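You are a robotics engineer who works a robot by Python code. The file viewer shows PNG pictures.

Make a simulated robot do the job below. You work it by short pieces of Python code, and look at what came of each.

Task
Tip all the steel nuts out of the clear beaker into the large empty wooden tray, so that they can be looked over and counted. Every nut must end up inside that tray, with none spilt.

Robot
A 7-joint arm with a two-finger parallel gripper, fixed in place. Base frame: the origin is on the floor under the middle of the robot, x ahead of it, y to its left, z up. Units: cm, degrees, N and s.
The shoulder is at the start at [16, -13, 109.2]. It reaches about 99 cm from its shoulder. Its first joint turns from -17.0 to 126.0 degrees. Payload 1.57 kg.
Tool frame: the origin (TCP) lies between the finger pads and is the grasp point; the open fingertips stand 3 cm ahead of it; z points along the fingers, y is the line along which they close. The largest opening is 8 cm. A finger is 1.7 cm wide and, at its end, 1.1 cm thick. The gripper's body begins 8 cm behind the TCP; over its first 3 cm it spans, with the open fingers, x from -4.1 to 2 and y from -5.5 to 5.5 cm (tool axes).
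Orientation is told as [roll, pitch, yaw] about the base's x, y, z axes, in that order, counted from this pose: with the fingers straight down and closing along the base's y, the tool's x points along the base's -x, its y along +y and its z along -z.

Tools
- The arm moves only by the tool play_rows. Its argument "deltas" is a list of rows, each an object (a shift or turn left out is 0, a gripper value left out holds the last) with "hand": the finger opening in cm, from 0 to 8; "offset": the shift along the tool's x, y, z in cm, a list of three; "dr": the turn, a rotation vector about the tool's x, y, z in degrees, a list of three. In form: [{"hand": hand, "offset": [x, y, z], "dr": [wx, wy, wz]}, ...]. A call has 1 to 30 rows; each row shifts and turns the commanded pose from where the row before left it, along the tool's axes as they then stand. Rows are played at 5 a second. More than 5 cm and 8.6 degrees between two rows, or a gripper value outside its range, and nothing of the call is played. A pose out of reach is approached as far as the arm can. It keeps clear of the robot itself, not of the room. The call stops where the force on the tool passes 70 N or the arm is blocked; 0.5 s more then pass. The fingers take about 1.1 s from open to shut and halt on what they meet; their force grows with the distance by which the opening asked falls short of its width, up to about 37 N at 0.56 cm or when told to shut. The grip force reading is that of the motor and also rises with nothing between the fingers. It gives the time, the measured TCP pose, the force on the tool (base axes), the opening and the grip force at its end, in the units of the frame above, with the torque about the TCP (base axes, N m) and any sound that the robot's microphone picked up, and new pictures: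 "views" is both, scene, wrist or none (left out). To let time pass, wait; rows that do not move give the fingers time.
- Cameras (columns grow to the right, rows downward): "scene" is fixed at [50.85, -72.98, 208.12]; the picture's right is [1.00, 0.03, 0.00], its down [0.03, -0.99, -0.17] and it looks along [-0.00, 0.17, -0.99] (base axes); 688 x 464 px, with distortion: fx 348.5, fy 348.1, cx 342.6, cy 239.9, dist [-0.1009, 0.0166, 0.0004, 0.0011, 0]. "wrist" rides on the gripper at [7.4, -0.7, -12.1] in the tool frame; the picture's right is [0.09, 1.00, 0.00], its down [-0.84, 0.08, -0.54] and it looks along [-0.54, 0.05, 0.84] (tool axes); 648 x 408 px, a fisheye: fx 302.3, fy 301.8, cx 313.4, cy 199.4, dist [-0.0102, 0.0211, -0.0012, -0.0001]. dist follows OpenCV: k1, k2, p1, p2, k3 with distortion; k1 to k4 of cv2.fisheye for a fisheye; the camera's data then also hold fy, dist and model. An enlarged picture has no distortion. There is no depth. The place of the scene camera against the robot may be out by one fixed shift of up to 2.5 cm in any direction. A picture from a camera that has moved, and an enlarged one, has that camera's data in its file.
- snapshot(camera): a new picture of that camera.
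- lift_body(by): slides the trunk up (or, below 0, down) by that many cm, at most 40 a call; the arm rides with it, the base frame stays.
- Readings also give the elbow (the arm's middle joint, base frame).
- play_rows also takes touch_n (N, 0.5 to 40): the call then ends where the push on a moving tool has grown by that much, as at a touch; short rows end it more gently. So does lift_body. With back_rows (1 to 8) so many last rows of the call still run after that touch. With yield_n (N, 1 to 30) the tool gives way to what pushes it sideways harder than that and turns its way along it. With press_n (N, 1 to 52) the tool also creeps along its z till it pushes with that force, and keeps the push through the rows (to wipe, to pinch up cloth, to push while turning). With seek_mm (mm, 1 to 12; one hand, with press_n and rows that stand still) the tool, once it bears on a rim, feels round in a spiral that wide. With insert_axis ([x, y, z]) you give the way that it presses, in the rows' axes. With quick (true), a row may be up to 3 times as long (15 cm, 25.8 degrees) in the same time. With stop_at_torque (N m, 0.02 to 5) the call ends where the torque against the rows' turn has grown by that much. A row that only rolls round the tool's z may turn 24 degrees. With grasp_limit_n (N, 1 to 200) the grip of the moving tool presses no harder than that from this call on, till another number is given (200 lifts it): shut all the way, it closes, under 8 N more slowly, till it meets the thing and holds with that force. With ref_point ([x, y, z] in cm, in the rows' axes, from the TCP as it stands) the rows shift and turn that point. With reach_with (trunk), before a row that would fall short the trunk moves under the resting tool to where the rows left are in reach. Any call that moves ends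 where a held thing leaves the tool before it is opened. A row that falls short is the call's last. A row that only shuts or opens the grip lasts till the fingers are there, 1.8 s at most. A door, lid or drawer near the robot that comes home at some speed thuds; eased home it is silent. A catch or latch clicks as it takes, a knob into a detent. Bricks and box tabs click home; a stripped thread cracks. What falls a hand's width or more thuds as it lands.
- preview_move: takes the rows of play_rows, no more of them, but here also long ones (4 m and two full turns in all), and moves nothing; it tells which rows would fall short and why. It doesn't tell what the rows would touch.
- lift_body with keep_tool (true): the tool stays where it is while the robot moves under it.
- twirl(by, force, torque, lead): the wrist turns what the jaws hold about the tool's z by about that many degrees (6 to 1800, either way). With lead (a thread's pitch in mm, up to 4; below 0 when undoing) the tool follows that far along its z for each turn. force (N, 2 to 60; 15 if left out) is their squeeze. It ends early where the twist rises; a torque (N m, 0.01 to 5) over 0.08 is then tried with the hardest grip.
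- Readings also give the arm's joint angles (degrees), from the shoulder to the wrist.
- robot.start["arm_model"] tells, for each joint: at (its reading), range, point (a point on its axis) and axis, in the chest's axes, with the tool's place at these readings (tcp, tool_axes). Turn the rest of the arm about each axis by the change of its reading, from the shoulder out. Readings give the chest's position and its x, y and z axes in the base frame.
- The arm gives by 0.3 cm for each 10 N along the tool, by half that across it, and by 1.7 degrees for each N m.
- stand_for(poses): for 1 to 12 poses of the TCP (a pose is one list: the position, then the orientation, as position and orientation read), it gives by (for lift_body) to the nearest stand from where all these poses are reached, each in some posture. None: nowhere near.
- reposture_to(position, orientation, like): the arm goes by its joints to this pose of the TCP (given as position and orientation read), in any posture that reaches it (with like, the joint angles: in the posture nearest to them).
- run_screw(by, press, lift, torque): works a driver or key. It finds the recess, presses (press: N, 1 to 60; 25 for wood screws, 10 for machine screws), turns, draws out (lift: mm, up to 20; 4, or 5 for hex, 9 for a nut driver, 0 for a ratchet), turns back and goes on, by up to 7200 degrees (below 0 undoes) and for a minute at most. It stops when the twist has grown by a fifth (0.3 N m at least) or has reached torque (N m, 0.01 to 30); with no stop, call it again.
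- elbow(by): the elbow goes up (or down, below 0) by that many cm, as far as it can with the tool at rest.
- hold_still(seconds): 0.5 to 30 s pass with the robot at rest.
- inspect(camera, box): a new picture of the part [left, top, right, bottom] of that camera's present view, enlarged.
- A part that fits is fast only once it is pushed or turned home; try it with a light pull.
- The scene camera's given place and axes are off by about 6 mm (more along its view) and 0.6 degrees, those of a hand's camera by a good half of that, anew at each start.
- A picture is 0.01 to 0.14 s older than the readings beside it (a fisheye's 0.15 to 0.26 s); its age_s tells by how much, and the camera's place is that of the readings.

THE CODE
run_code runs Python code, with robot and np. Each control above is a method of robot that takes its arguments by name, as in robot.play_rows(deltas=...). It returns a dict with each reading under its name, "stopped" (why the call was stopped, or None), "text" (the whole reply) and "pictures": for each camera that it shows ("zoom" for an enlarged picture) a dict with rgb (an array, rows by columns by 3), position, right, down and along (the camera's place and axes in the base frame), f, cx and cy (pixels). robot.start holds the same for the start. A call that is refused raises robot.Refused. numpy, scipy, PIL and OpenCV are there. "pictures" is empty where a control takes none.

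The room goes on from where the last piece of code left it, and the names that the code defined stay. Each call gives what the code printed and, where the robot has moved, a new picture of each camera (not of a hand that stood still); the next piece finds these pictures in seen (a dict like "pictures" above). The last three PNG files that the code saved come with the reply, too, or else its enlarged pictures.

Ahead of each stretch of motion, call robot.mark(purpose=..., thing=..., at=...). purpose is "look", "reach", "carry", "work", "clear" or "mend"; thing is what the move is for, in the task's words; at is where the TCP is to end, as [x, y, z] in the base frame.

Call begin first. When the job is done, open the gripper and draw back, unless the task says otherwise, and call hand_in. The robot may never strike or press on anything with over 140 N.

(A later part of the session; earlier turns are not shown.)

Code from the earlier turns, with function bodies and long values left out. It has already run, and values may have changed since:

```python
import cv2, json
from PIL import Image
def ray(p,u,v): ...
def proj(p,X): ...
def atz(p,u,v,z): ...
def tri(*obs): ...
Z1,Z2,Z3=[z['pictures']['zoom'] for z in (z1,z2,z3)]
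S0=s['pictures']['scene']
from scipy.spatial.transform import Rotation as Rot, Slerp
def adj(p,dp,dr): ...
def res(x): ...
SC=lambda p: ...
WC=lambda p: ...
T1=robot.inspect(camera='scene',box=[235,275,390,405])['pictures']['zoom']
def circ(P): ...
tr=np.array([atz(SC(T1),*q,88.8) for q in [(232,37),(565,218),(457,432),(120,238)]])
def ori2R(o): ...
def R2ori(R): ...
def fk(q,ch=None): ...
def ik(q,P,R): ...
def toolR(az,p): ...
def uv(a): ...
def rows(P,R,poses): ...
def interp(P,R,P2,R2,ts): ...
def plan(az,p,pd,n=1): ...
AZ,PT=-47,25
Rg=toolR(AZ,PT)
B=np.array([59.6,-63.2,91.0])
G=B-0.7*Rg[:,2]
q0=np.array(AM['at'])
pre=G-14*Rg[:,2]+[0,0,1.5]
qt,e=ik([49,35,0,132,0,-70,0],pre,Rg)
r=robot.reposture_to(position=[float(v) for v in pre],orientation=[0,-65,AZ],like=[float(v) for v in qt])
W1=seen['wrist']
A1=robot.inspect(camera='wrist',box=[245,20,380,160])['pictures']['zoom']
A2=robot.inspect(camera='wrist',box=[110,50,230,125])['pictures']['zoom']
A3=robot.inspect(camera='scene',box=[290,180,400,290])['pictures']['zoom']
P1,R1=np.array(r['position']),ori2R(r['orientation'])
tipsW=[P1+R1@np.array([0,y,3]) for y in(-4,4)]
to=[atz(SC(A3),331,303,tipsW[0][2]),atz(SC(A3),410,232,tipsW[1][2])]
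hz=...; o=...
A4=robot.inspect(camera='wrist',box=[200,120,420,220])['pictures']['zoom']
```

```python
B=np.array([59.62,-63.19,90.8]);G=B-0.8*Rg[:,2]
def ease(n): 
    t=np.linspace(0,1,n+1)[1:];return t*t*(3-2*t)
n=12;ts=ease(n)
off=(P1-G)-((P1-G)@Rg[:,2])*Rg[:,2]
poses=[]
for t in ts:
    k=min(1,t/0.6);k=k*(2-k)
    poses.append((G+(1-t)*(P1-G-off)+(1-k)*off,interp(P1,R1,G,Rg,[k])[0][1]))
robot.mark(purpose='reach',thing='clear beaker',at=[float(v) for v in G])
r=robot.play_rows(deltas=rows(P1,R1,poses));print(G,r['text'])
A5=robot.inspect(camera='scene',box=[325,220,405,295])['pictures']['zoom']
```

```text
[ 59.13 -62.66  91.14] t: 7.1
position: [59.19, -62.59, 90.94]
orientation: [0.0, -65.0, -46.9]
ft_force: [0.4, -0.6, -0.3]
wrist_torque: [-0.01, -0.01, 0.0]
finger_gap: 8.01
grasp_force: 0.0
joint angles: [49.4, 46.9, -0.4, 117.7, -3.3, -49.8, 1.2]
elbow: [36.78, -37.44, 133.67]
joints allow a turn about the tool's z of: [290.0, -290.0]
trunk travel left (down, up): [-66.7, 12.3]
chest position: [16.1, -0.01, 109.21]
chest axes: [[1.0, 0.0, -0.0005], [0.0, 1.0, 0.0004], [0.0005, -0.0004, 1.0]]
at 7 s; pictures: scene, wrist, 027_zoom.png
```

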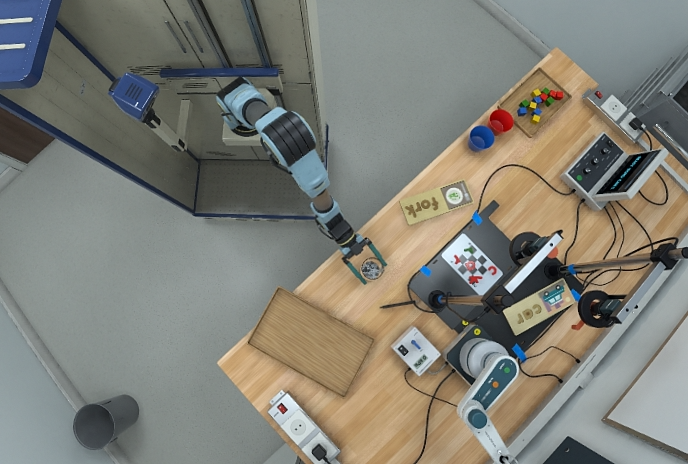

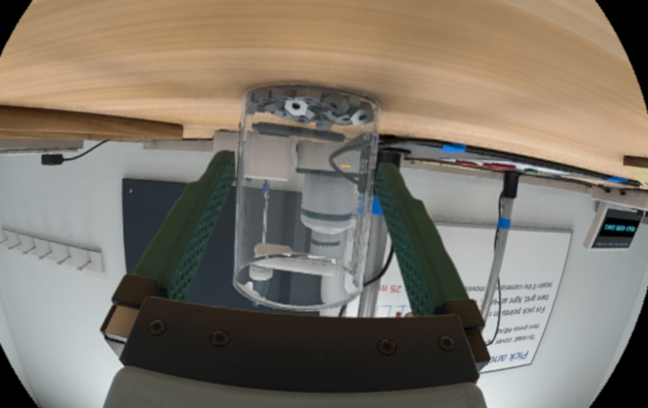

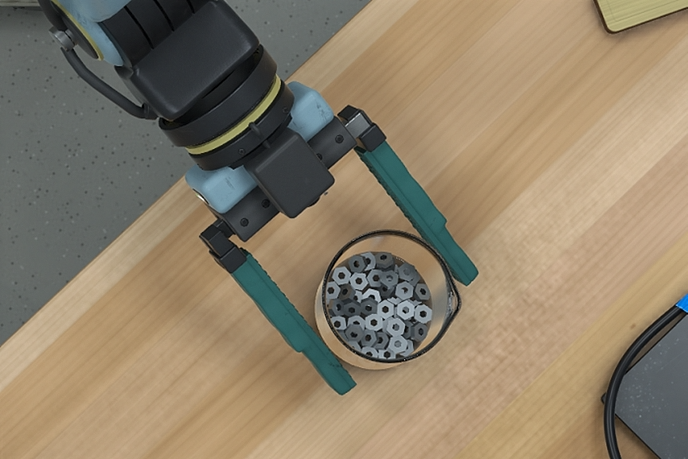

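```python
robot.mark(purpose='reach',thing='clear beaker',at=[float(v) for v in G])
r=robot.play_rows(deltas=[{'hand':0}],grasp_limit_n=25);print(r['text'])
Pg,Rgm=np.array(r['position']),ori2R(r['orientation'])
ZT,ZF,ZR=86.35,86.85,88.1
toT=lambda X:(np.atleast_2d(X)-Pg)@Rgm
ang=np.arange(0,360,10)
cen=np.array([59.62,-63.19,0])
lipW=cen+3.87*uv(-3.5)+[0,0,95.8]
parts={'beaker':toT([cen+rr*uv(a)+[0,0,z] for a in ang for rr,z in[(3.4,ZT),(3.55,95.8)]]+[lipW]),
 'finger':np.array([[x,y*sg,z] for sg in(-1,1) for (xx,y,z) in[(.85,4.4,3),(.85,3.3,3),(1.1,4.9,-1),(1.3,4.9,-8)] for x in(-xx,xx)]),
 'body':np.array([[x,y,z] for z in(-8,-11.5) for x,y in[(-2.2,4.9),(2,4.9),(-2.2,-4.9),(2,-4.9),(-4.1,1.8),(-4.1,-1.8)]]),
 'wrist':np.array([[4.5*uv(a)[0],4.5*uv(a)[1],z] for a in ang for z in(-12,-18,-26)]),
 'cam':np.array([[x,y,z] for y in(-2.5,1.2) for x,z in[(8.9,-11.1),(10.5,-13.7)]])}
lipT=toT(lipW)[0]
def pourR(th,pd=-3.5): return Rot.from_rotvec(uv(pd+90)*np.radians(th)).as_matrix()@Rot.from_euler('z',pd+3.5,degrees=True).as_matrix()@Rgm
for th in [0,20,40,50,60,70,80,85,90,95,100,110,120,125,130,140]:
    R=pourR(th);print(th,{k:round(float(((v-lipT)@R.T)[:,2].min()),1) for k,v in parts.items()})
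Ag=robot.inspect(camera='wrist',box=[200,70,420,320])['pictures']['zoom']
```

```text
t: 8.2
position: [59.19, -62.57, 90.97]
orientation: [-0.1, -64.9, -46.8]
ft_force: [-0.2, 0.4, -0.3]
mean force: [-0.01, 0.16, 0.21]
wrist_torque: [-0.04, 0.0, 0.0]
finger_gap: 6.8
grasp_force: 21.7
joint angles: [49.4, 46.8, -0.4, 117.7, -3.3, -49.6, 1.2]
elbow: [36.92, -37.2, 133.83]
joints allow a turn about the tool's z of: [290.0, -290.0]
trunk travel left (down, up): [-66.7, 12.3]
chest position: [16.1, -0.01, 109.21]
chest axes: [[1.0, 0.0, -0.0005], [0.0, 1.0, 0.0004], [0.0005, -0.0004, 1.0]]
0 {'beaker': -9.5, 'finger': -6.9, 'body': -3.3, 'wrist': -3.8, 'cam': -8.5}
20 {'beaker': -8.7, 'finger': -6.6, 'body': -0.7, 'wrist': 0.9, 'cam': -3.0}
40 {'beaker': -6.9, 'finger': -5.5, 'body': 1.9, 'wrist': 5.1, 'cam': 2.5}
50 {'beaker': -5.7, 'finger': -4.7, 'body': 3.2, 'wrist': 6.7, 'cam': 5.1}
60 {'beaker': -4.3, 'finger': -3.8, 'body': 4.3, 'wrist': 7.9, 'cam': 7.7}
70 {'beaker': -2.8, 'finger': -2.7, 'body': 5.3, 'wrist': 8.7, 'cam': 9.9}
80 {'beaker': -1.2, 'finger': -1.8, 'body': 5.6, 'wrist': 9.0, 'cam': 11.9}
85 {'beaker': -0.3, 'finger': -1.4, 'body': 5.6, 'wrist': 9.0, 'cam': 12.8}
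90 {'beaker': 0.0, 'finger': -0.9, 'body': 5.6, 'wrist': 8.9, 'cam': 13.6}
95 {'beaker': 0.0, 'finger': -0.5, 'body': 5.5, 'wrist': 8.6, 'cam': 14.2}
100 {'beaker': 0.0, 'finger': 0.0, 'body': 5.4, 'wrist': 8.3, 'cam': 14.8}
110 {'beaker': 0.0, 'finger': 1.0, 'body': 5.0, 'wrist': 7.4, 'cam': 15.5}
120 {'beaker': 0.0, 'finger': 1.9, 'body': 4.5, 'wrist': 6.3, 'cam': 15.8}
125 {'beaker': 0.0, 'finger': 2.3, 'body': 4.2, 'wrist': 5.6, 'cam': 15.8}
130 {'beaker': 0.0, 'finger': 2.7, 'body': 3.9, 'wrist': 4.8, 'cam': 15.6}
140 {'beaker': 0.0, 'finger': 3.4, 'body': 2.8, 'wrist': 3.2, 'cam': 15.0}
at 8 s; pictures: scene, wrist, 030_zoom.png
```

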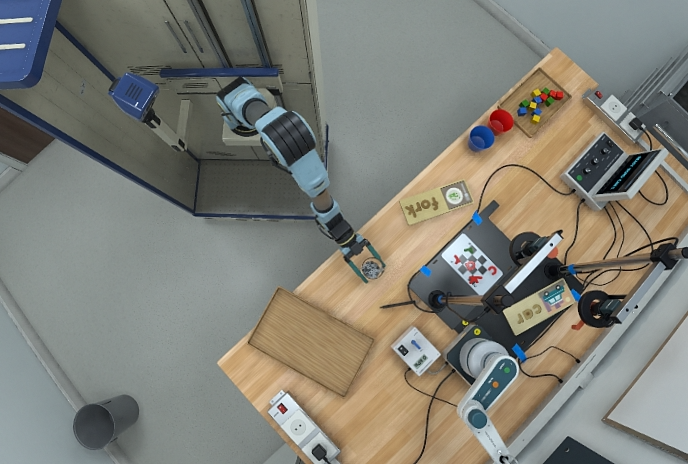

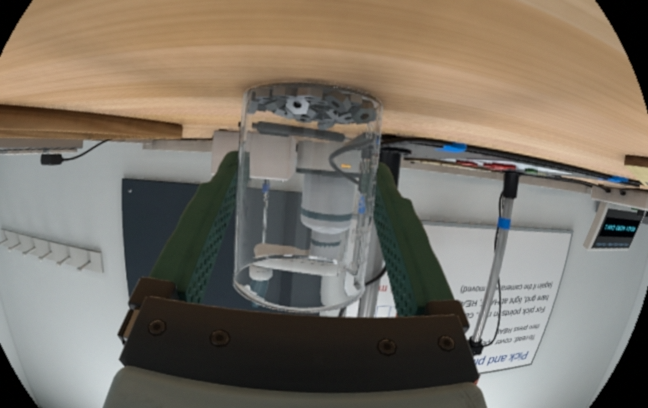

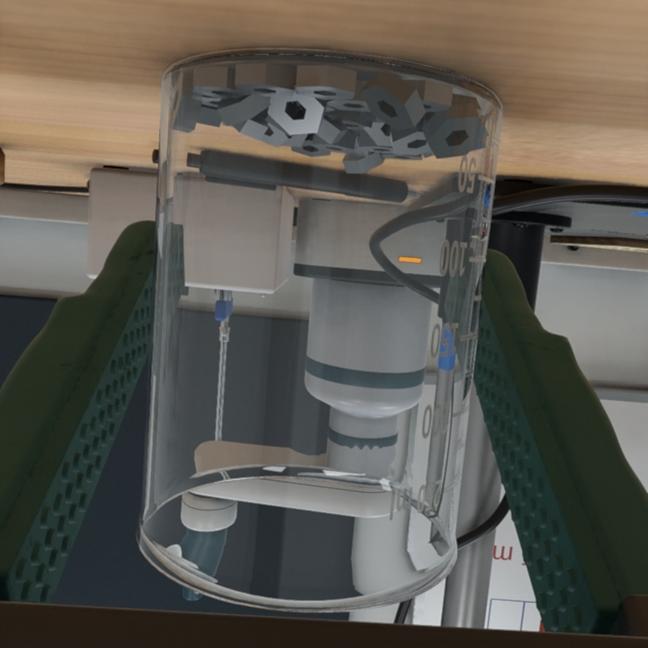

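```python
def ss(x): x=np.clip(x,0,1);return x*x*(3-2*x)
allpts=np.vstack(list(parts.values()))
def low(R): return ((allpts-lipT)@R.T)[:,2].min()
LP=np.array([36.3,-87.0])
def pose_l(xy,zl,th):
    R=pourR(th);return np.r_[xy,zl]-R@lipT,R
poses=[]
for i in range(1,31):
    th=80*ss((i-12)/18);xy=lipW[:2]+(LP-lipW[:2])*ss((i-3)/18)
    zb=ZT+5.5*ss(i/8)-(ZT+5.5-(ZF+1.8))*ss((i-17)/13)
    poses.append(pose_l(xy,zb-low(pourR(th)),th))
d=rows(Pg,Rgm,poses)
print(max(np.linalg.norm(x['offset']) for x in d),max(np.linalg.norm(x['dr']) for x in d))
pv=robot.preview_move(deltas=rows(Pg,Rgm,poses[1::2]+[pose_l(LP,ZF+1.8,t) for t in range(90,141,10)]))['text'];print(pv)
if pv.startswith('every'):
    robot.mark(purpose='carry',thing='clear beaker',at=[float(v) for v in poses[-1][0]])
    r=robot.play_rows(deltas=d);print(poses[-1][0],R2ori(poses[-1][1]));print(r['text'])
    Pc,Rc=poses[-1]
    A6=robot.inspect(camera='wrist',box=[200,70,420,320])['pictures']['zoom']
    A7=robot.inspect(camera='scene',box=[235,260,390,405])['pictures']['zoom']
```

```text
3.0359710869487504 6.639231824417015
every row is in reach
[ 30.84 -86.07  93.92] [-43.16   8.44 -20.6 ]
t: 14.6
position: [30.71, -86.13, 93.92]
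orientation: [-43.1, 8.4, -21.0]
ft_force: [0.2, 0.1, -1.3]
wrist_torque: [0.0, -0.02, 0.02]
finger_gap: 6.8
grasp_force: 21.8
joint angles: [37.0, 69.8, -62.8, 79.1, -137.3, -27.7, 106.2]
elbow: [44.82, -38.86, 121.5]
joints allow a turn about the tool's z of: [80.0, -290.0]
trunk travel left (down, up): [-66.7, 12.3]
chest position: [16.09, -0.05, 109.03]
chest axes: [[1.0, 0.0, -0.0005], [0.0, 1.0, 0.0006], [0.0005, -0.0006, 1.0]]
at 15 s; pictures: scene, wrist, 034_zoom.png, 035_zoom.png
```

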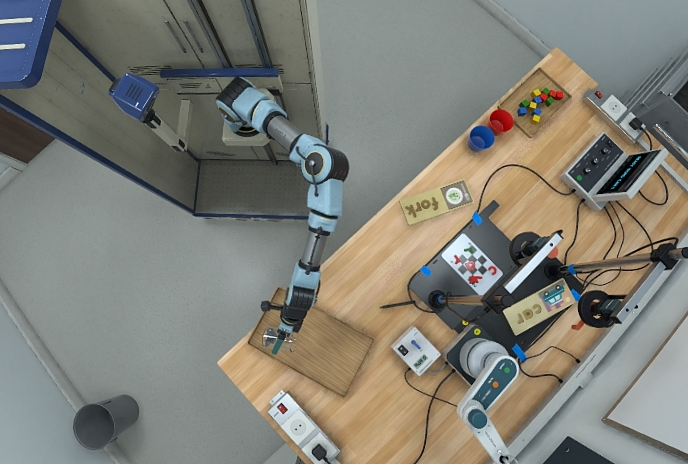

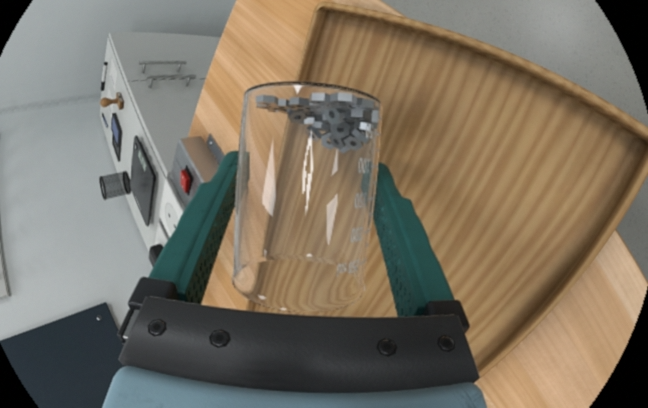

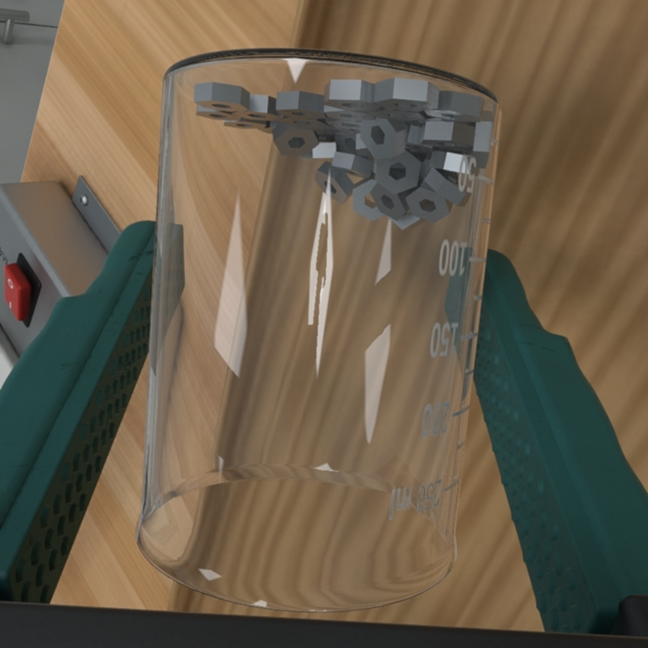

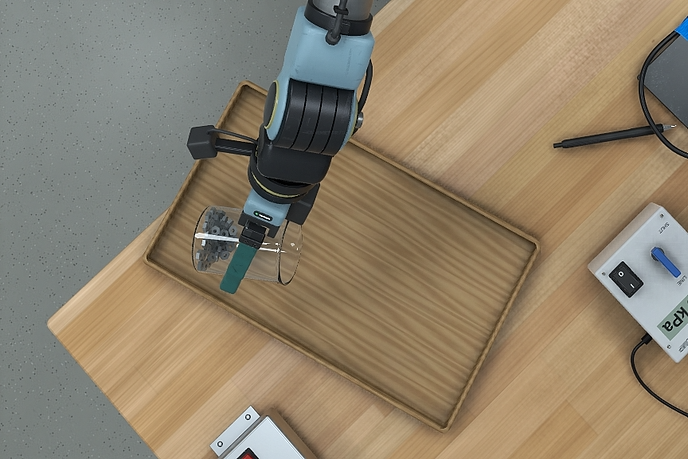

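```python
W2=seen['wrist']
A8=robot.inspect(camera='wrist',box=[290,0,370,60])['pictures']['zoom']
A9=robot.inspect(camera='scene',box=[242,325,272,352])['pictures']['zoom']
print(W2['position'],proj(A8,[[18.7,-89.3,88.1],[19.4,-89.1,86.85]]))
```

```text
[ 28.   -76.83 104.22] [[249.55  76.23]
 [359.98 200.62]]
at 15 s; pictures: 037_zoom.png, 038_zoom.png
```

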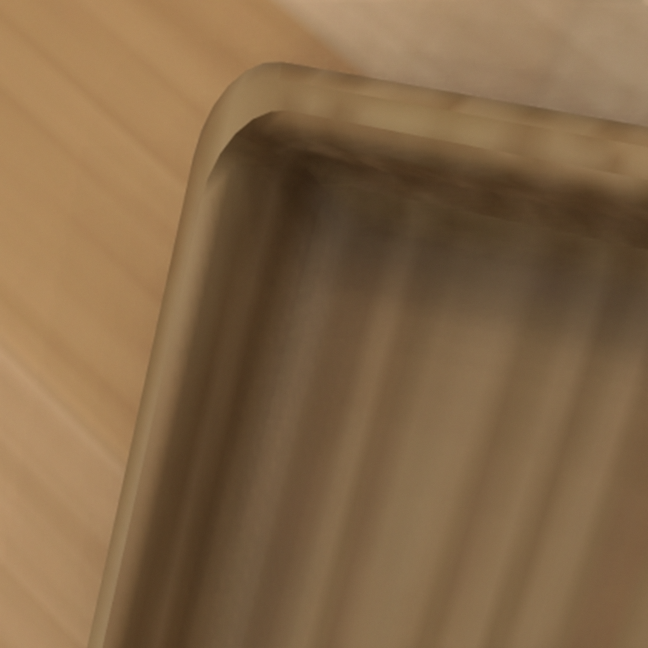

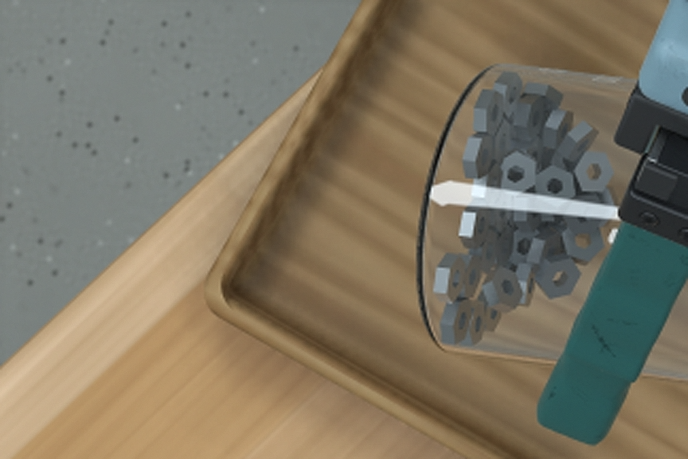

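```python
from scipy.interpolate import PchipInterpolator as PC
thf=PC([0,1,4,9,14,30],[80,81,88,97.5,102,113])
LP2=np.array([38.3,-86.7])
poses=[]
for i in range(1,31):
    th=float(thf(i));k=ss(i/10)
    poses.append(pose_l(LP+(LP2-LP)*k,ZF+1.8-0.35*k-low(pourR(th)),th))
robot.mark(purpose='work',thing='tip the steel nuts into the large wooden tray',at=[float(v) for v in poses[-1][0]])
r=robot.play_rows(deltas=rows(Pc,Rc,poses));print(poses[-1][0],R2ori(poses[-1][1]));print(r['text'])
Pc,Rc=poses[-1]
A6=robot.inspect(camera='wrist',box=[200,70,420,320])['pictures']['zoom']
A7=robot.inspect(camera='scene',box=[235,275,390,405])['pictures']['zoom']
```

```text
[ 35.59 -85.94  94.18] [-55.17  39.64 -25.7 ]
t: 21.1
position: [35.49, -86.03, 94.03]
orientation: [-55.1, 39.5, -26.1]
ft_force: [0.0, 0.1, -0.9]
wrist_torque: [0.0, -0.01, 0.0]
finger_gap: 6.77
grasp_force: 20.6
joint angles: [31.2, 95.1, -90.7, 60.9, -142.9, -51.9, 115.1]
elbow: [48.47, -37.18, 105.44]
joints allow a turn about the tool's z of: [60.0, -290.0]
trunk travel left (down, up): [-66.7, 12.3]
chest position: [16.09, -0.05, 109.02]
chest axes: [[1.0, 0.0, -0.0006], [0.0, 1.0, 0.0006], [0.0006, -0.0006, 1.0]]
at 21 s; pictures: scene, wrist, 040_zoom.png, 041_zoom.png
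```

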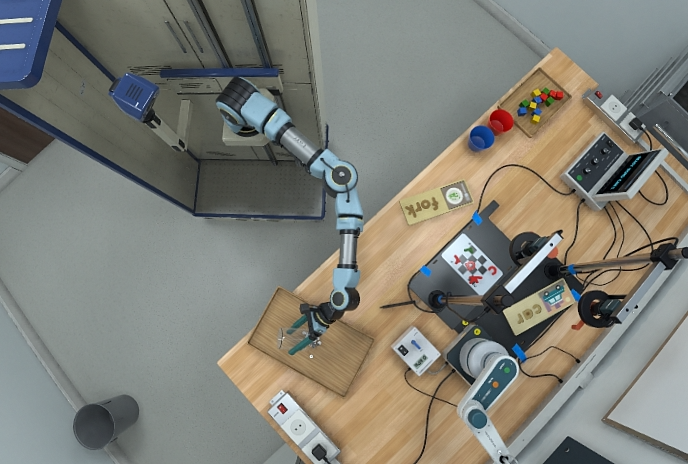

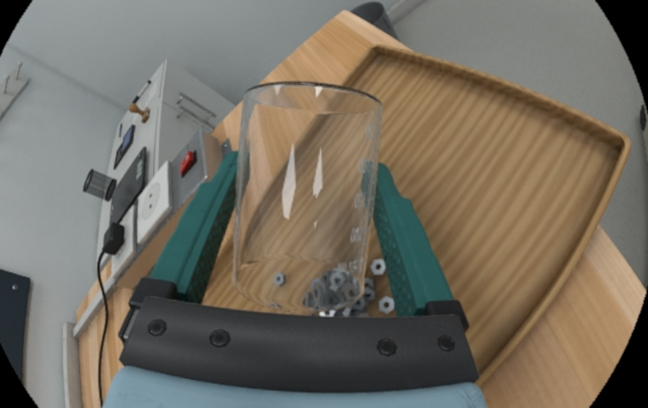

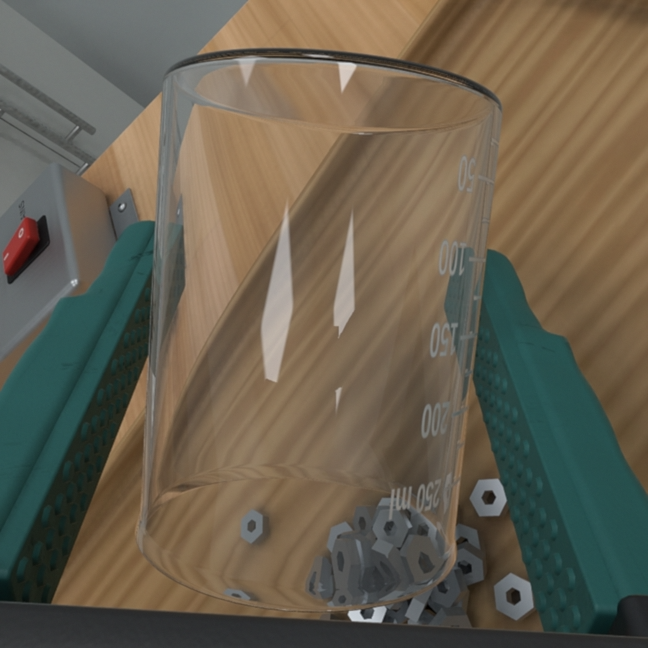

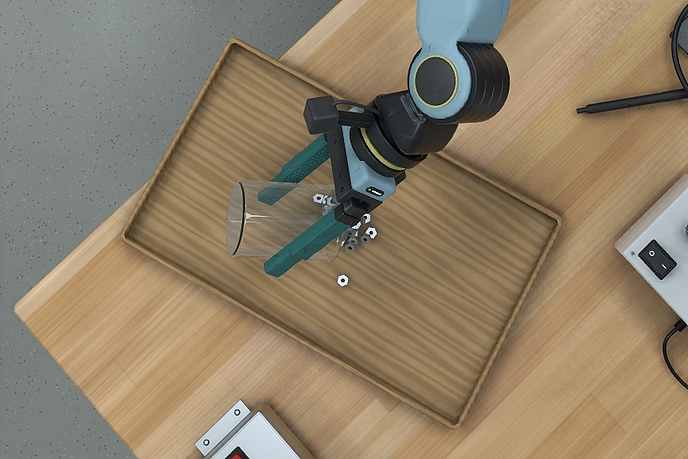

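```python
LP3=np.array([35.0,-85.7])
poses=[pose_l(LP2+(LP3-LP2)*t,ZF+1.45+0.6*ss(t*2),113+12*t) for t in ease(13)]
robot.mark(purpose='work',thing='tip the steel nuts into the large wooden tray',at=[float(v) for v in poses[-1][0]])
r=robot.play_rows(deltas=rows(Pc,Rc,poses));print(poses[-1][0],R2ori(poses[-1][1]));print(r['text'])
Pc,Rc=poses[-1]
A6=robot.inspect(camera='wrist',box=[220,220,420,330])['pictures']['zoom']
A7=robot.inspect(camera='scene',box=[260,305,350,375])['pictures']['zoom']
```

```text
[ 33.57 -85.02  95.22] [-62.27  50.56 -30.76]
t: 24.2
position: [33.44, -85.07, 95.17]
orientation: [-62.1, 50.9, -30.9]
ft_force: [-0.6, -0.6, -1.2]
wrist_torque: [-0.03, -0.01, -0.02]
finger_gap: 6.76
grasp_force: 20.8
joint angles: [30.4, 102.7, -100.1, 63.1, -140.4, -54.4, 109.0]
elbow: [47.81, -36.1, 101.21]
joints allow a turn about the tool's z of: [70.0, -290.0]
trunk travel left (down, up): [-66.7, 12.3]
chest position: [16.1, -0.15, 109.24]
chest axes: [[1.0, 0.0, -0.0005], [0.0, 1.0, 0.0006], [0.0005, -0.0006, 1.0]]
at 24 s; pictures: scene, wrist, 044_zoom.png, 045_zoom.png
```

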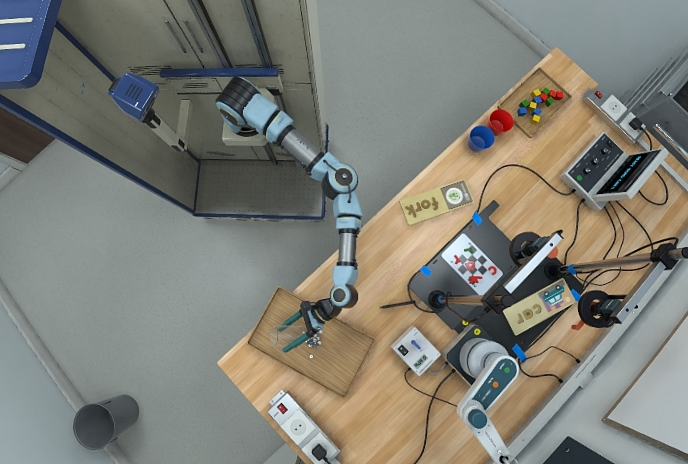

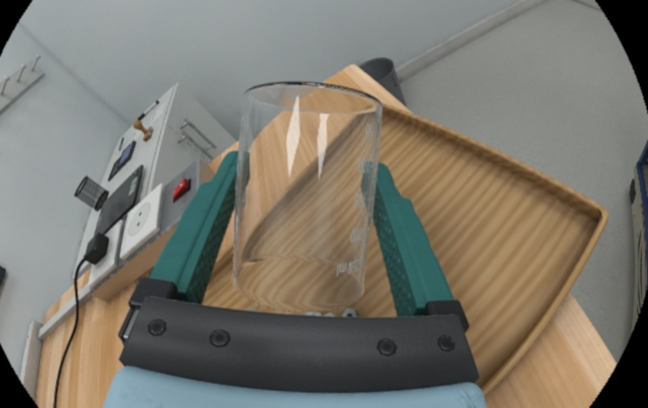

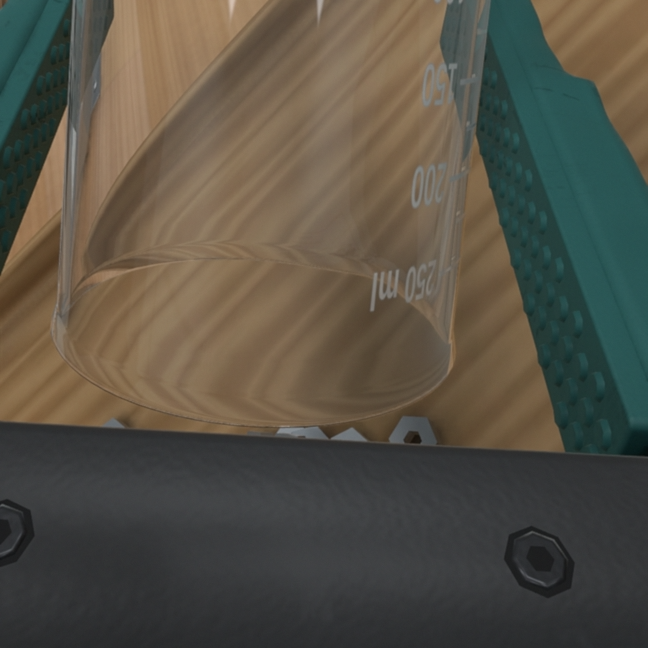

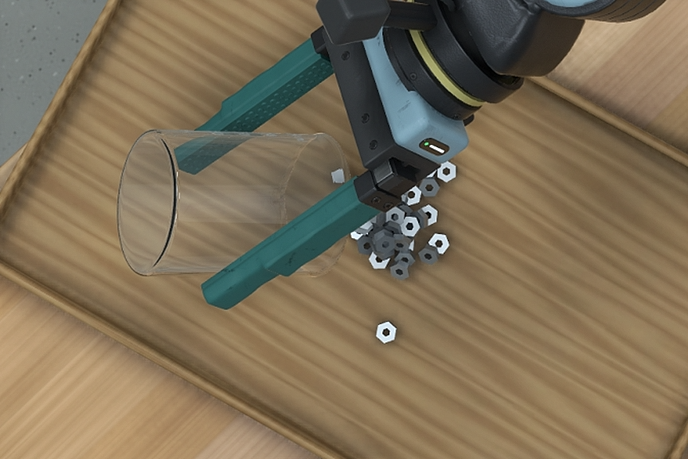

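```python
poses=[]
end=Pg+[0,0,0.9]
for i in range(1,31):
    th=125*(1-ss(i/23));k=ss((i-6)/20)
    z=Pc[2]+(97.6-Pc[2])*ss(i/7)-(97.6-end[2])*ss((i-20)/10)
    poses.append((np.r_[Pc[:2]+(end[:2]-Pc[:2])*k,z],pourR(th)))
d=rows(Pc,Rc,poses)
print(max(np.linalg.norm(x['offset']) for x in d),max(np.linalg.norm(x['dr']) for x in d))
q=r['joint angles']
for i,(P,R) in enumerate(poses):
    q,e=ik(q,P,R)
    if i%2: print(i,P,round((P+allpts@R.T)[:,2].min(),1),q.round(0),fk(q)[2][3].round(0),fk(q)[2][5].round(0))
print(robot.preview_move(deltas=d)['text'])
```

```text
2.546258349605753 8.147037067477587
1 [ 33.57 -85.02  95.69] 89.4 [  30.  101.  -99.   64. -139.  -53.  109.] [ 48. -36. 102.] [ 50. -72. 103.]
3 [ 33.57 -85.02  96.66] 90.7 [  29.   97.  -97.   67. -135.  -52.  107.] [ 49. -36. 105.] [ 49. -72. 106.]
5 [ 33.57 -85.02  97.47] 92.1 [  29.   91.  -93.   71. -130.  -49.  104.] [ 49. -36. 109.] [ 47. -72. 110.]
7 [ 34.29 -84.39  97.6 ] 92.3 [  28.   84.  -87.   76. -122.  -45.  101.] [ 50. -35. 113.] [ 45. -71. 112.]
9 [ 36.23 -82.68  97.6 ] 92.4 [  27.   76.  -80.   83. -112.  -41.   95.] [ 49. -34. 118.] [ 42. -69. 114.]
11 [ 39.1  -80.17  97.6 ] 91.9 [ 25.  66. -72.  91. -99. -36.  87.] [ 48. -32. 124.] [ 40. -66. 115.]
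13 [ 42.59 -77.12  97.6 ] 91.6 [ 25.  58. -63. 100. -81. -33.  73.] [ 46. -31. 129.] [ 39. -63. 115.]
15 [ 46.38 -73.79  97.6 ] 91.7 [ 23.  54. -59. 107. -60. -38.  61.] [ 46. -29. 131.] [ 39. -59. 113.]
17 [ 50.17 -70.47  97.6 ] 92.1 [ 20.  54. -58. 113. -44. -45.  55.] [ 47. -28. 132.] [ 39. -56. 111.]
19 [ 53.66 -67.42  97.6 ] 92.6 [ 16.  54. -56. 117. -33. -51.  53.] [ 48. -26. 131.] [ 41. -53. 109.]
21 [ 56.53 -64.9   97.  ] 92.3 [ 13.  55. -54. 118. -25. -54.  52.] [ 49. -24. 131.] [ 43. -50. 107.]
23 [ 58.47 -63.2   95.58] 91.0 [ 11.  57. -53. 119. -20. -54.  51.] [ 50. -22. 129.] [ 45. -48. 105.]
25 [ 59.19 -62.57  93.89] 89.3 [ 10.  59. -52. 118. -17. -54.  51.] [ 51. -22. 128.] [ 45. -48. 103.]
27 [ 59.19 -62.57  92.47] 87.8 [ 10.  61. -51. 118. -16. -55.  50.] [ 51. -22. 127.] [ 45. -48. 102.]
29 [ 59.19 -62.57  91.87] 87.2 [ 10.  62. -51. 118. -15. -55.  50.] [ 51. -23. 126.] [ 45. -48. 101.]
every row is in reach
at 24 s; pictures: scene, wrist
```

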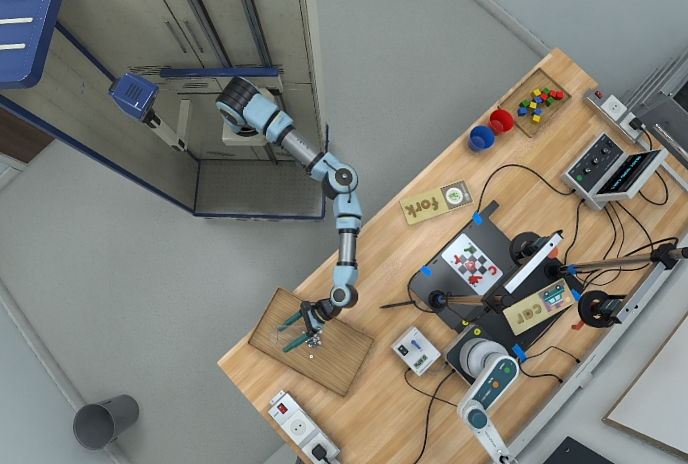

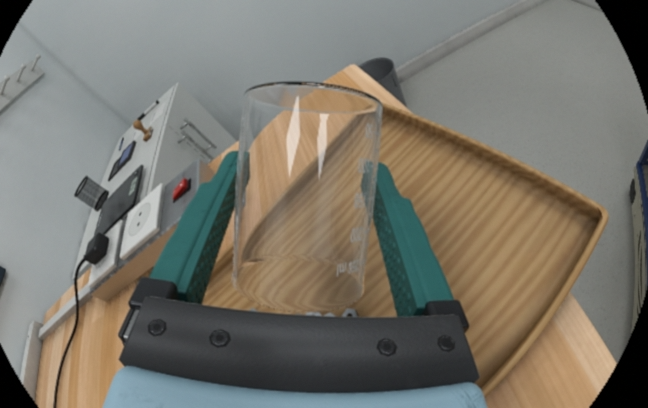

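```python
robot.mark(purpose='carry',thing='clear beaker',at=[float(v) for v in Pg])
r=robot.play_rows(deltas=d);print(r['text'])
Pc,Rc=poses[-1]
A6=robot.inspect(camera='wrist',box=[200,70,420,320])['pictures']['zoom']
A7=robot.inspect(camera='scene',box=[235,275,390,405])['pictures']['zoom']
```

```text
t: 30.5
position: [59.11, -62.64, 91.88]
orientation: [-0.1, -64.7, -46.9]
ft_force: [0.0, 0.4, -1.4]
wrist_torque: [0.0, 0.05, 0.0]
finger_gap: 6.76
grasp_force: 19.9
joint angles: [9.6, 61.9, -51.9, 118.0, -15.6, -55.3, 51.8]
elbow: [51.8, -22.07, 126.03]
joints allow a turn about the tool's z of: [290.0, -150.0]
trunk travel left (down, up): [-66.7, 12.3]
chest position: [16.1, -0.11, 109.19]
chest axes: [[1.0, 0.0, -0.0006], [0.0, 1.0, 0.0002], [0.0006, -0.0002, 1.0]]
at 31 s; pictures: scene, wrist, 050_zoom.png, 051_zoom.png
```

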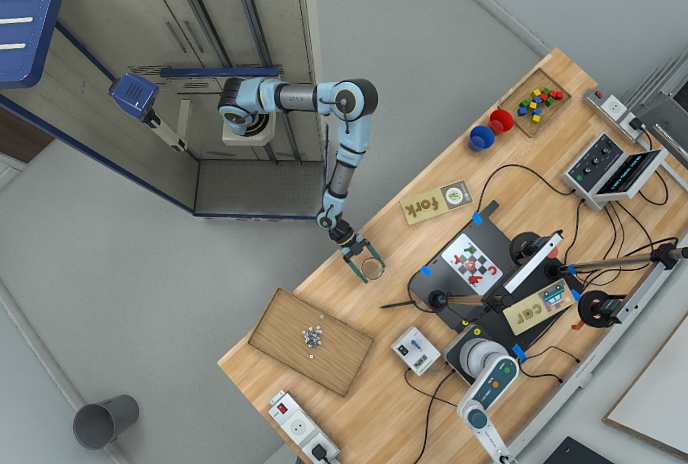

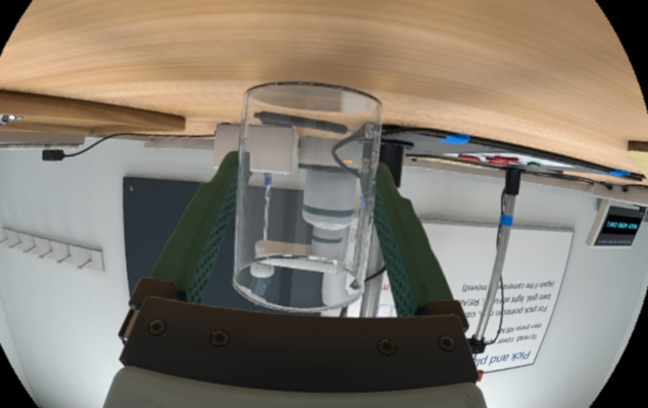

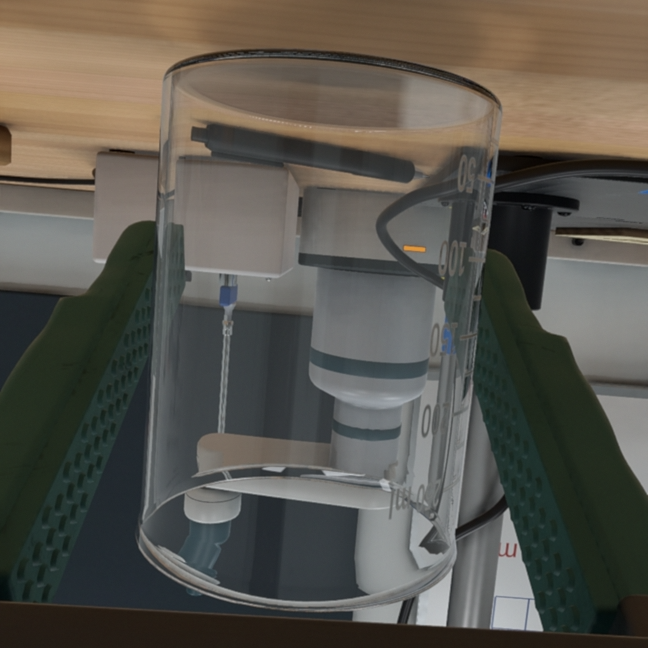

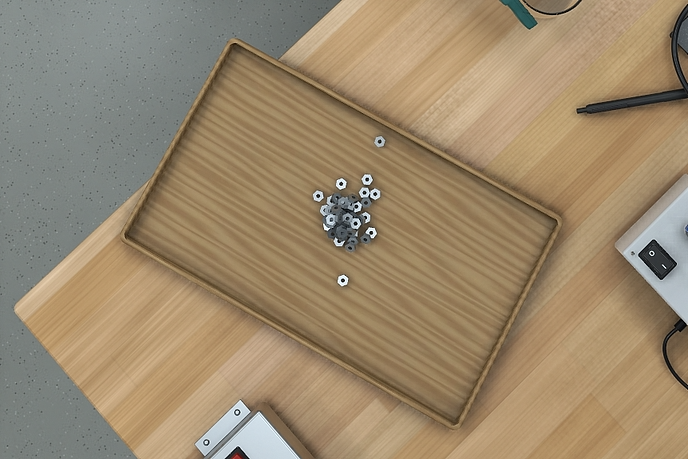

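```python
poses=[(Pc-[0,0,z],Rc) for z in (0.25,0.5,0.7,0.85,0.97,1.07)]
robot.mark(purpose='carry',thing='clear beaker',at=[float(v) for v in Pg])
r=robot.play_rows(deltas=rows(Pc,Rc,poses),touch_n=3);print(r['text'])
```

```text
t: 32.5
position: [59.12, -62.48, 91.02]
orientation: [-0.2, -64.7, -46.9]
ft_force: [-1.2, 0.7, -0.8]
wrist_torque: [-0.01, 0.04, 0.02]
finger_gap: 6.76
grasp_force: 20.4
joint angles: [9.4, 63.5, -51.9, 117.6, -14.7, -55.9, 52.3]
elbow: [51.87, -22.05, 124.93]
joints allow a turn about the tool's z of: [290.0, -140.0]
trunk travel left (down, up): [-66.7, 12.3]
chest position: [16.07, -0.12, 109.12]
chest axes: [[1.0, 0.0, -0.0006], [0.0, 1.0, 0.0002], [0.0006, -0.0002, 1.0]]
stopped in row 6: the force on the tool changed by as much as was asked; the commanded pose now lies on the row's line, as far along as the tool got
at 32 s; pictures: scene, wrist
```

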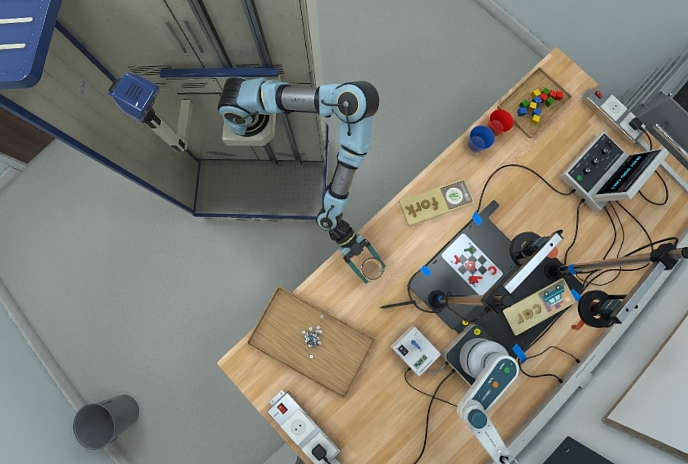

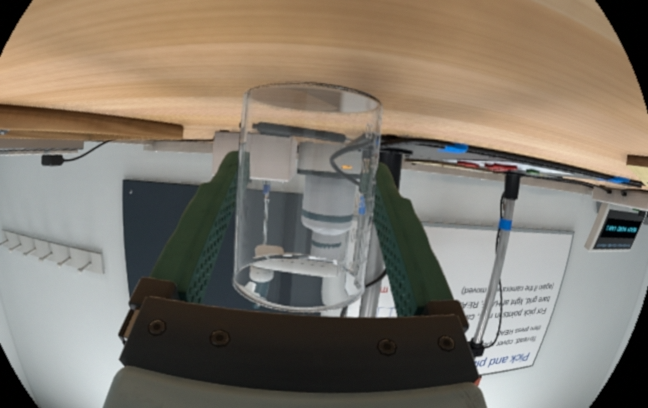

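```python
Pc=np.array(r['position'])
poses=[(Pc-14*t*Rc[:,2]+[0,0,3*t*t],Rc) for t in ease(10)]
robot.mark(purpose='clear',thing='clear beaker',at=[float(v) for v in poses[-1][0]])
r=robot.play_rows(deltas=[{'hand':8}]+rows(Pc,Rc,poses));print(r['text'])
S1=robot.snapshot(camera='scene')['pictures']['scene']
df=np.abs(cv2.GaussianBlur(S1['rgb'].astype(float),(0,0),.8)-cv2.GaussianBlur(S0['rgb'].astype(float),(0,0),.8)).max(2)
Image.fromarray(np.clip(df*6,0,255).astype('uint8')).resize((1376,928)).save('diff.png')
Image.fromarray(robot.inspect(camera='scene',box=[210,220,470,420])['pictures']['zoom']['rgb']).save('wide.png')
Image.fromarray(robot.inspect(camera='scene',box=[285,250,400,365])['pictures']['zoom']['rgb']).save('near.png')
```

```text
t: 35.2
position: [50.53, -53.38, 99.99]
orientation: [-0.2, -64.7, -46.9]
ft_force: [0.0, -0.3, -0.5]
wrist_torque: [-0.01, -0.03, 0.01]
finger_gap: 8.02
grasp_force: 0.1
joint angles: [-1.5, 46.4, -62.5, 141.3, -21.8, -61.5, 46.7]
elbow: [46.59, -15.56, 135.61]
joints allow a turn about the tool's z of: [290.0, -180.0]
trunk travel left (down, up): [-66.7, 12.3]
chest position: [15.97, -0.01, 109.27]
chest axes: [[1.0, 0.0, -0.0005], [0.0, 1.0, 0.0], [0.0005, 0.0, 1.0]]
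at 35 s; pictures: scene, wrist, diff.png, wide.png, near.png
```

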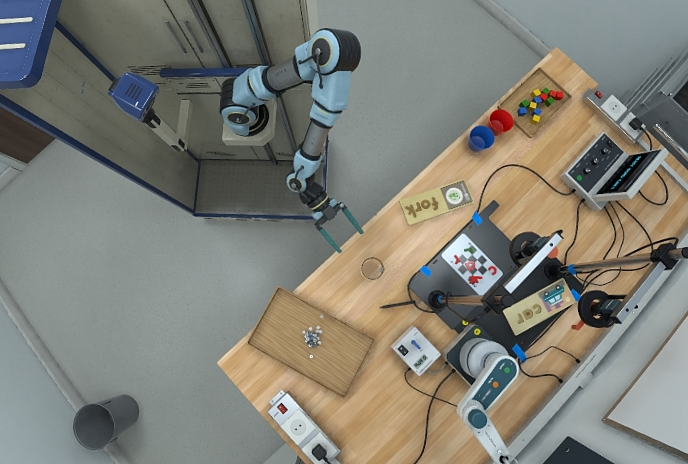

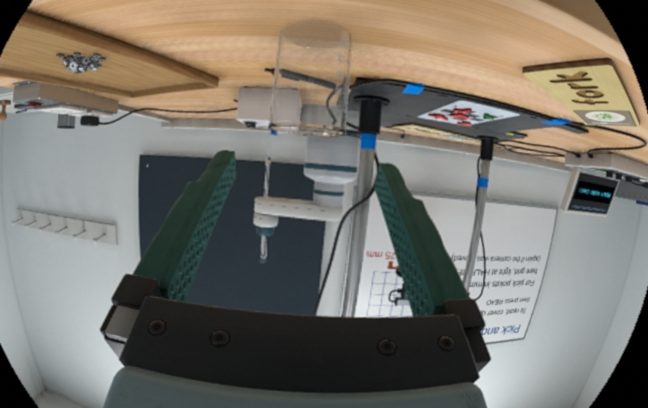

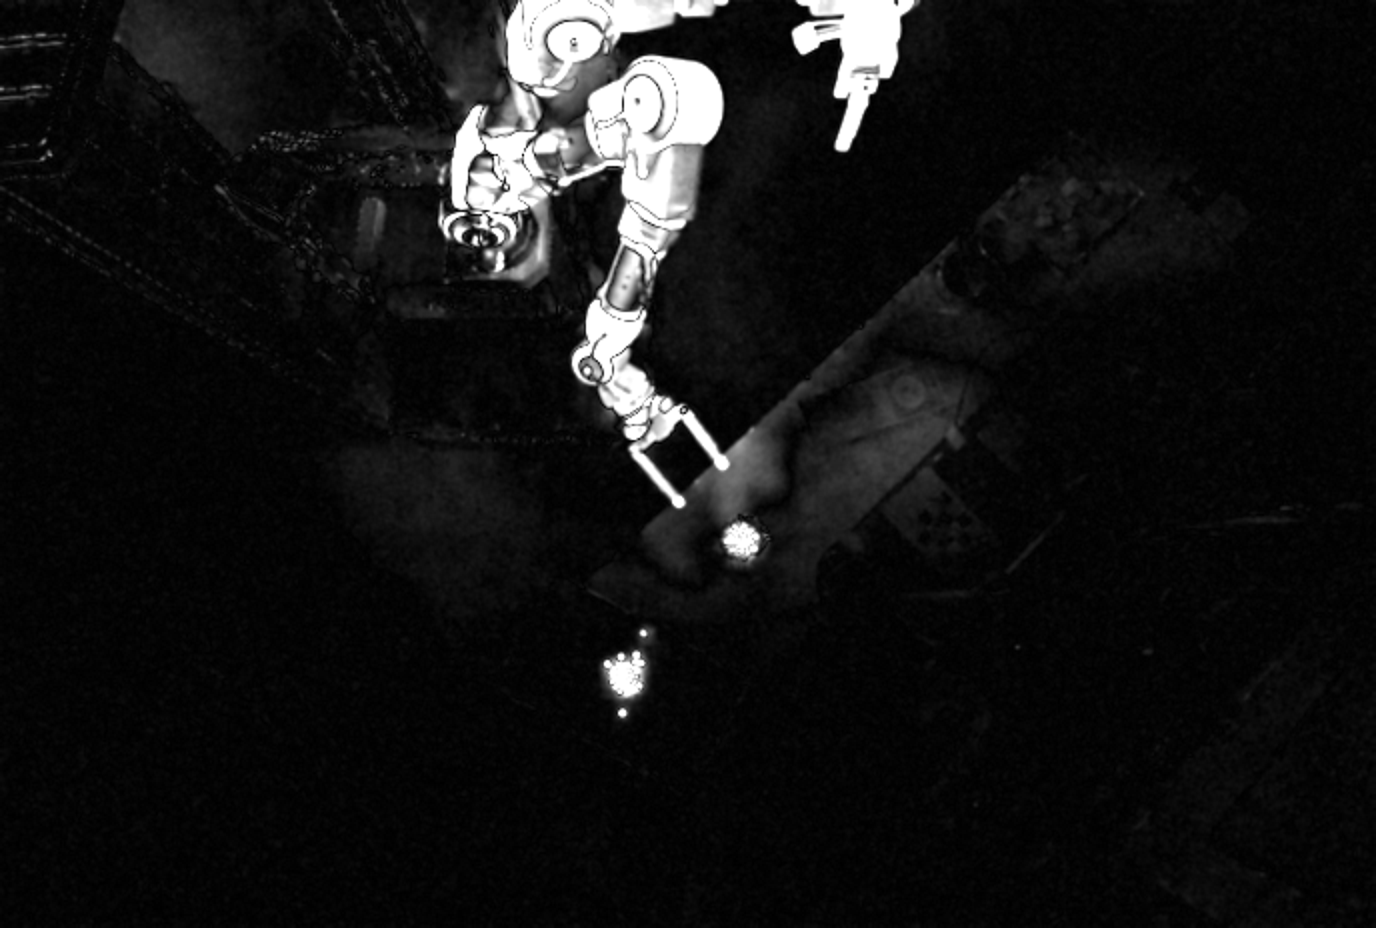

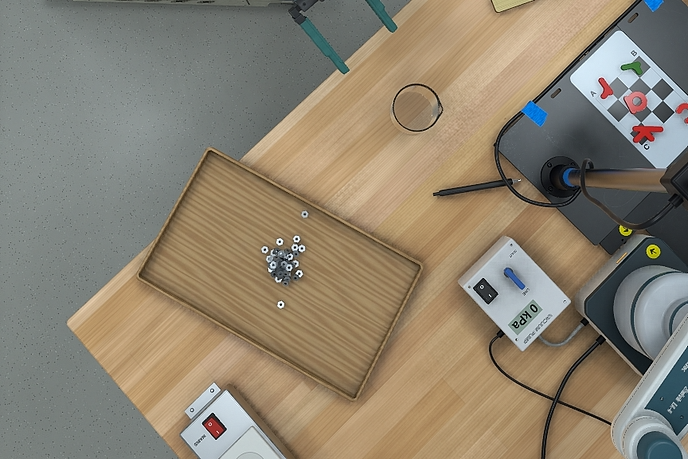

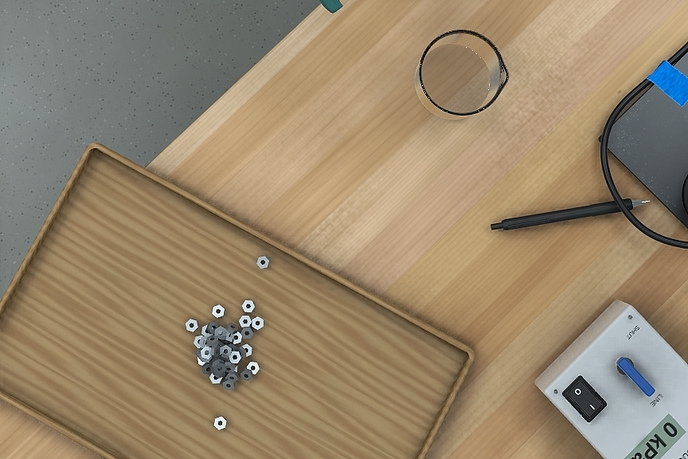

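```python
a=robot.inspect(camera='scene',box=[485,303,535,343])
b=robot.inspect(camera='scene',box=[462,381,512,421])
c_=robot.inspect(camera='wrist',box=[30,20,180,100])
```

```text
at 35 s; pictures: 060_zoom.png, 061_zoom.png, 062_zoom.png
```

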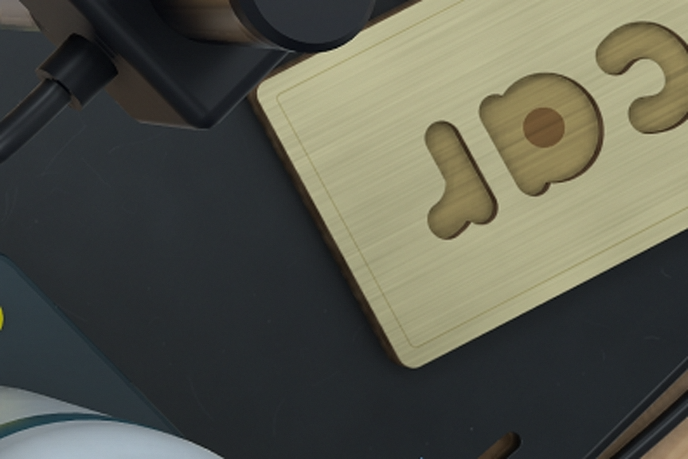

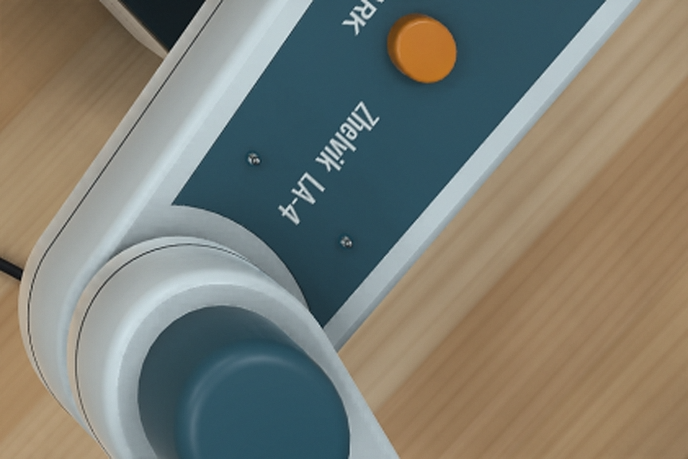

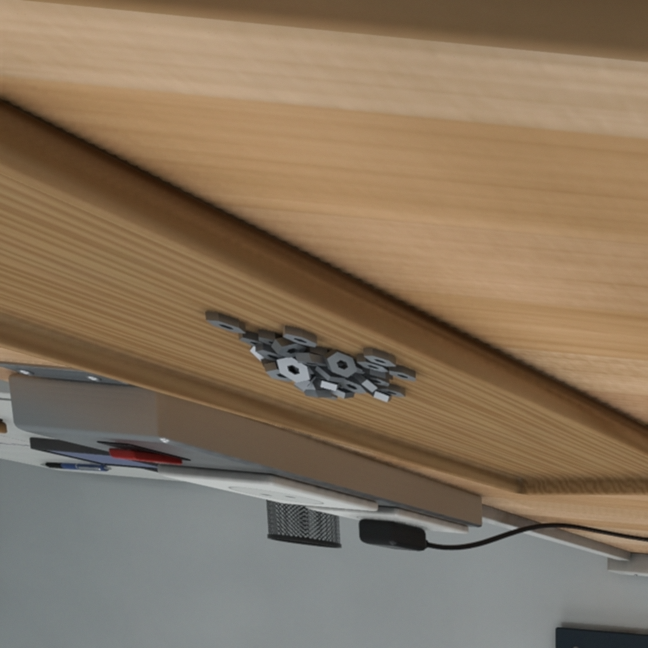

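Request:
hand_in()

```text
Handed in.
```

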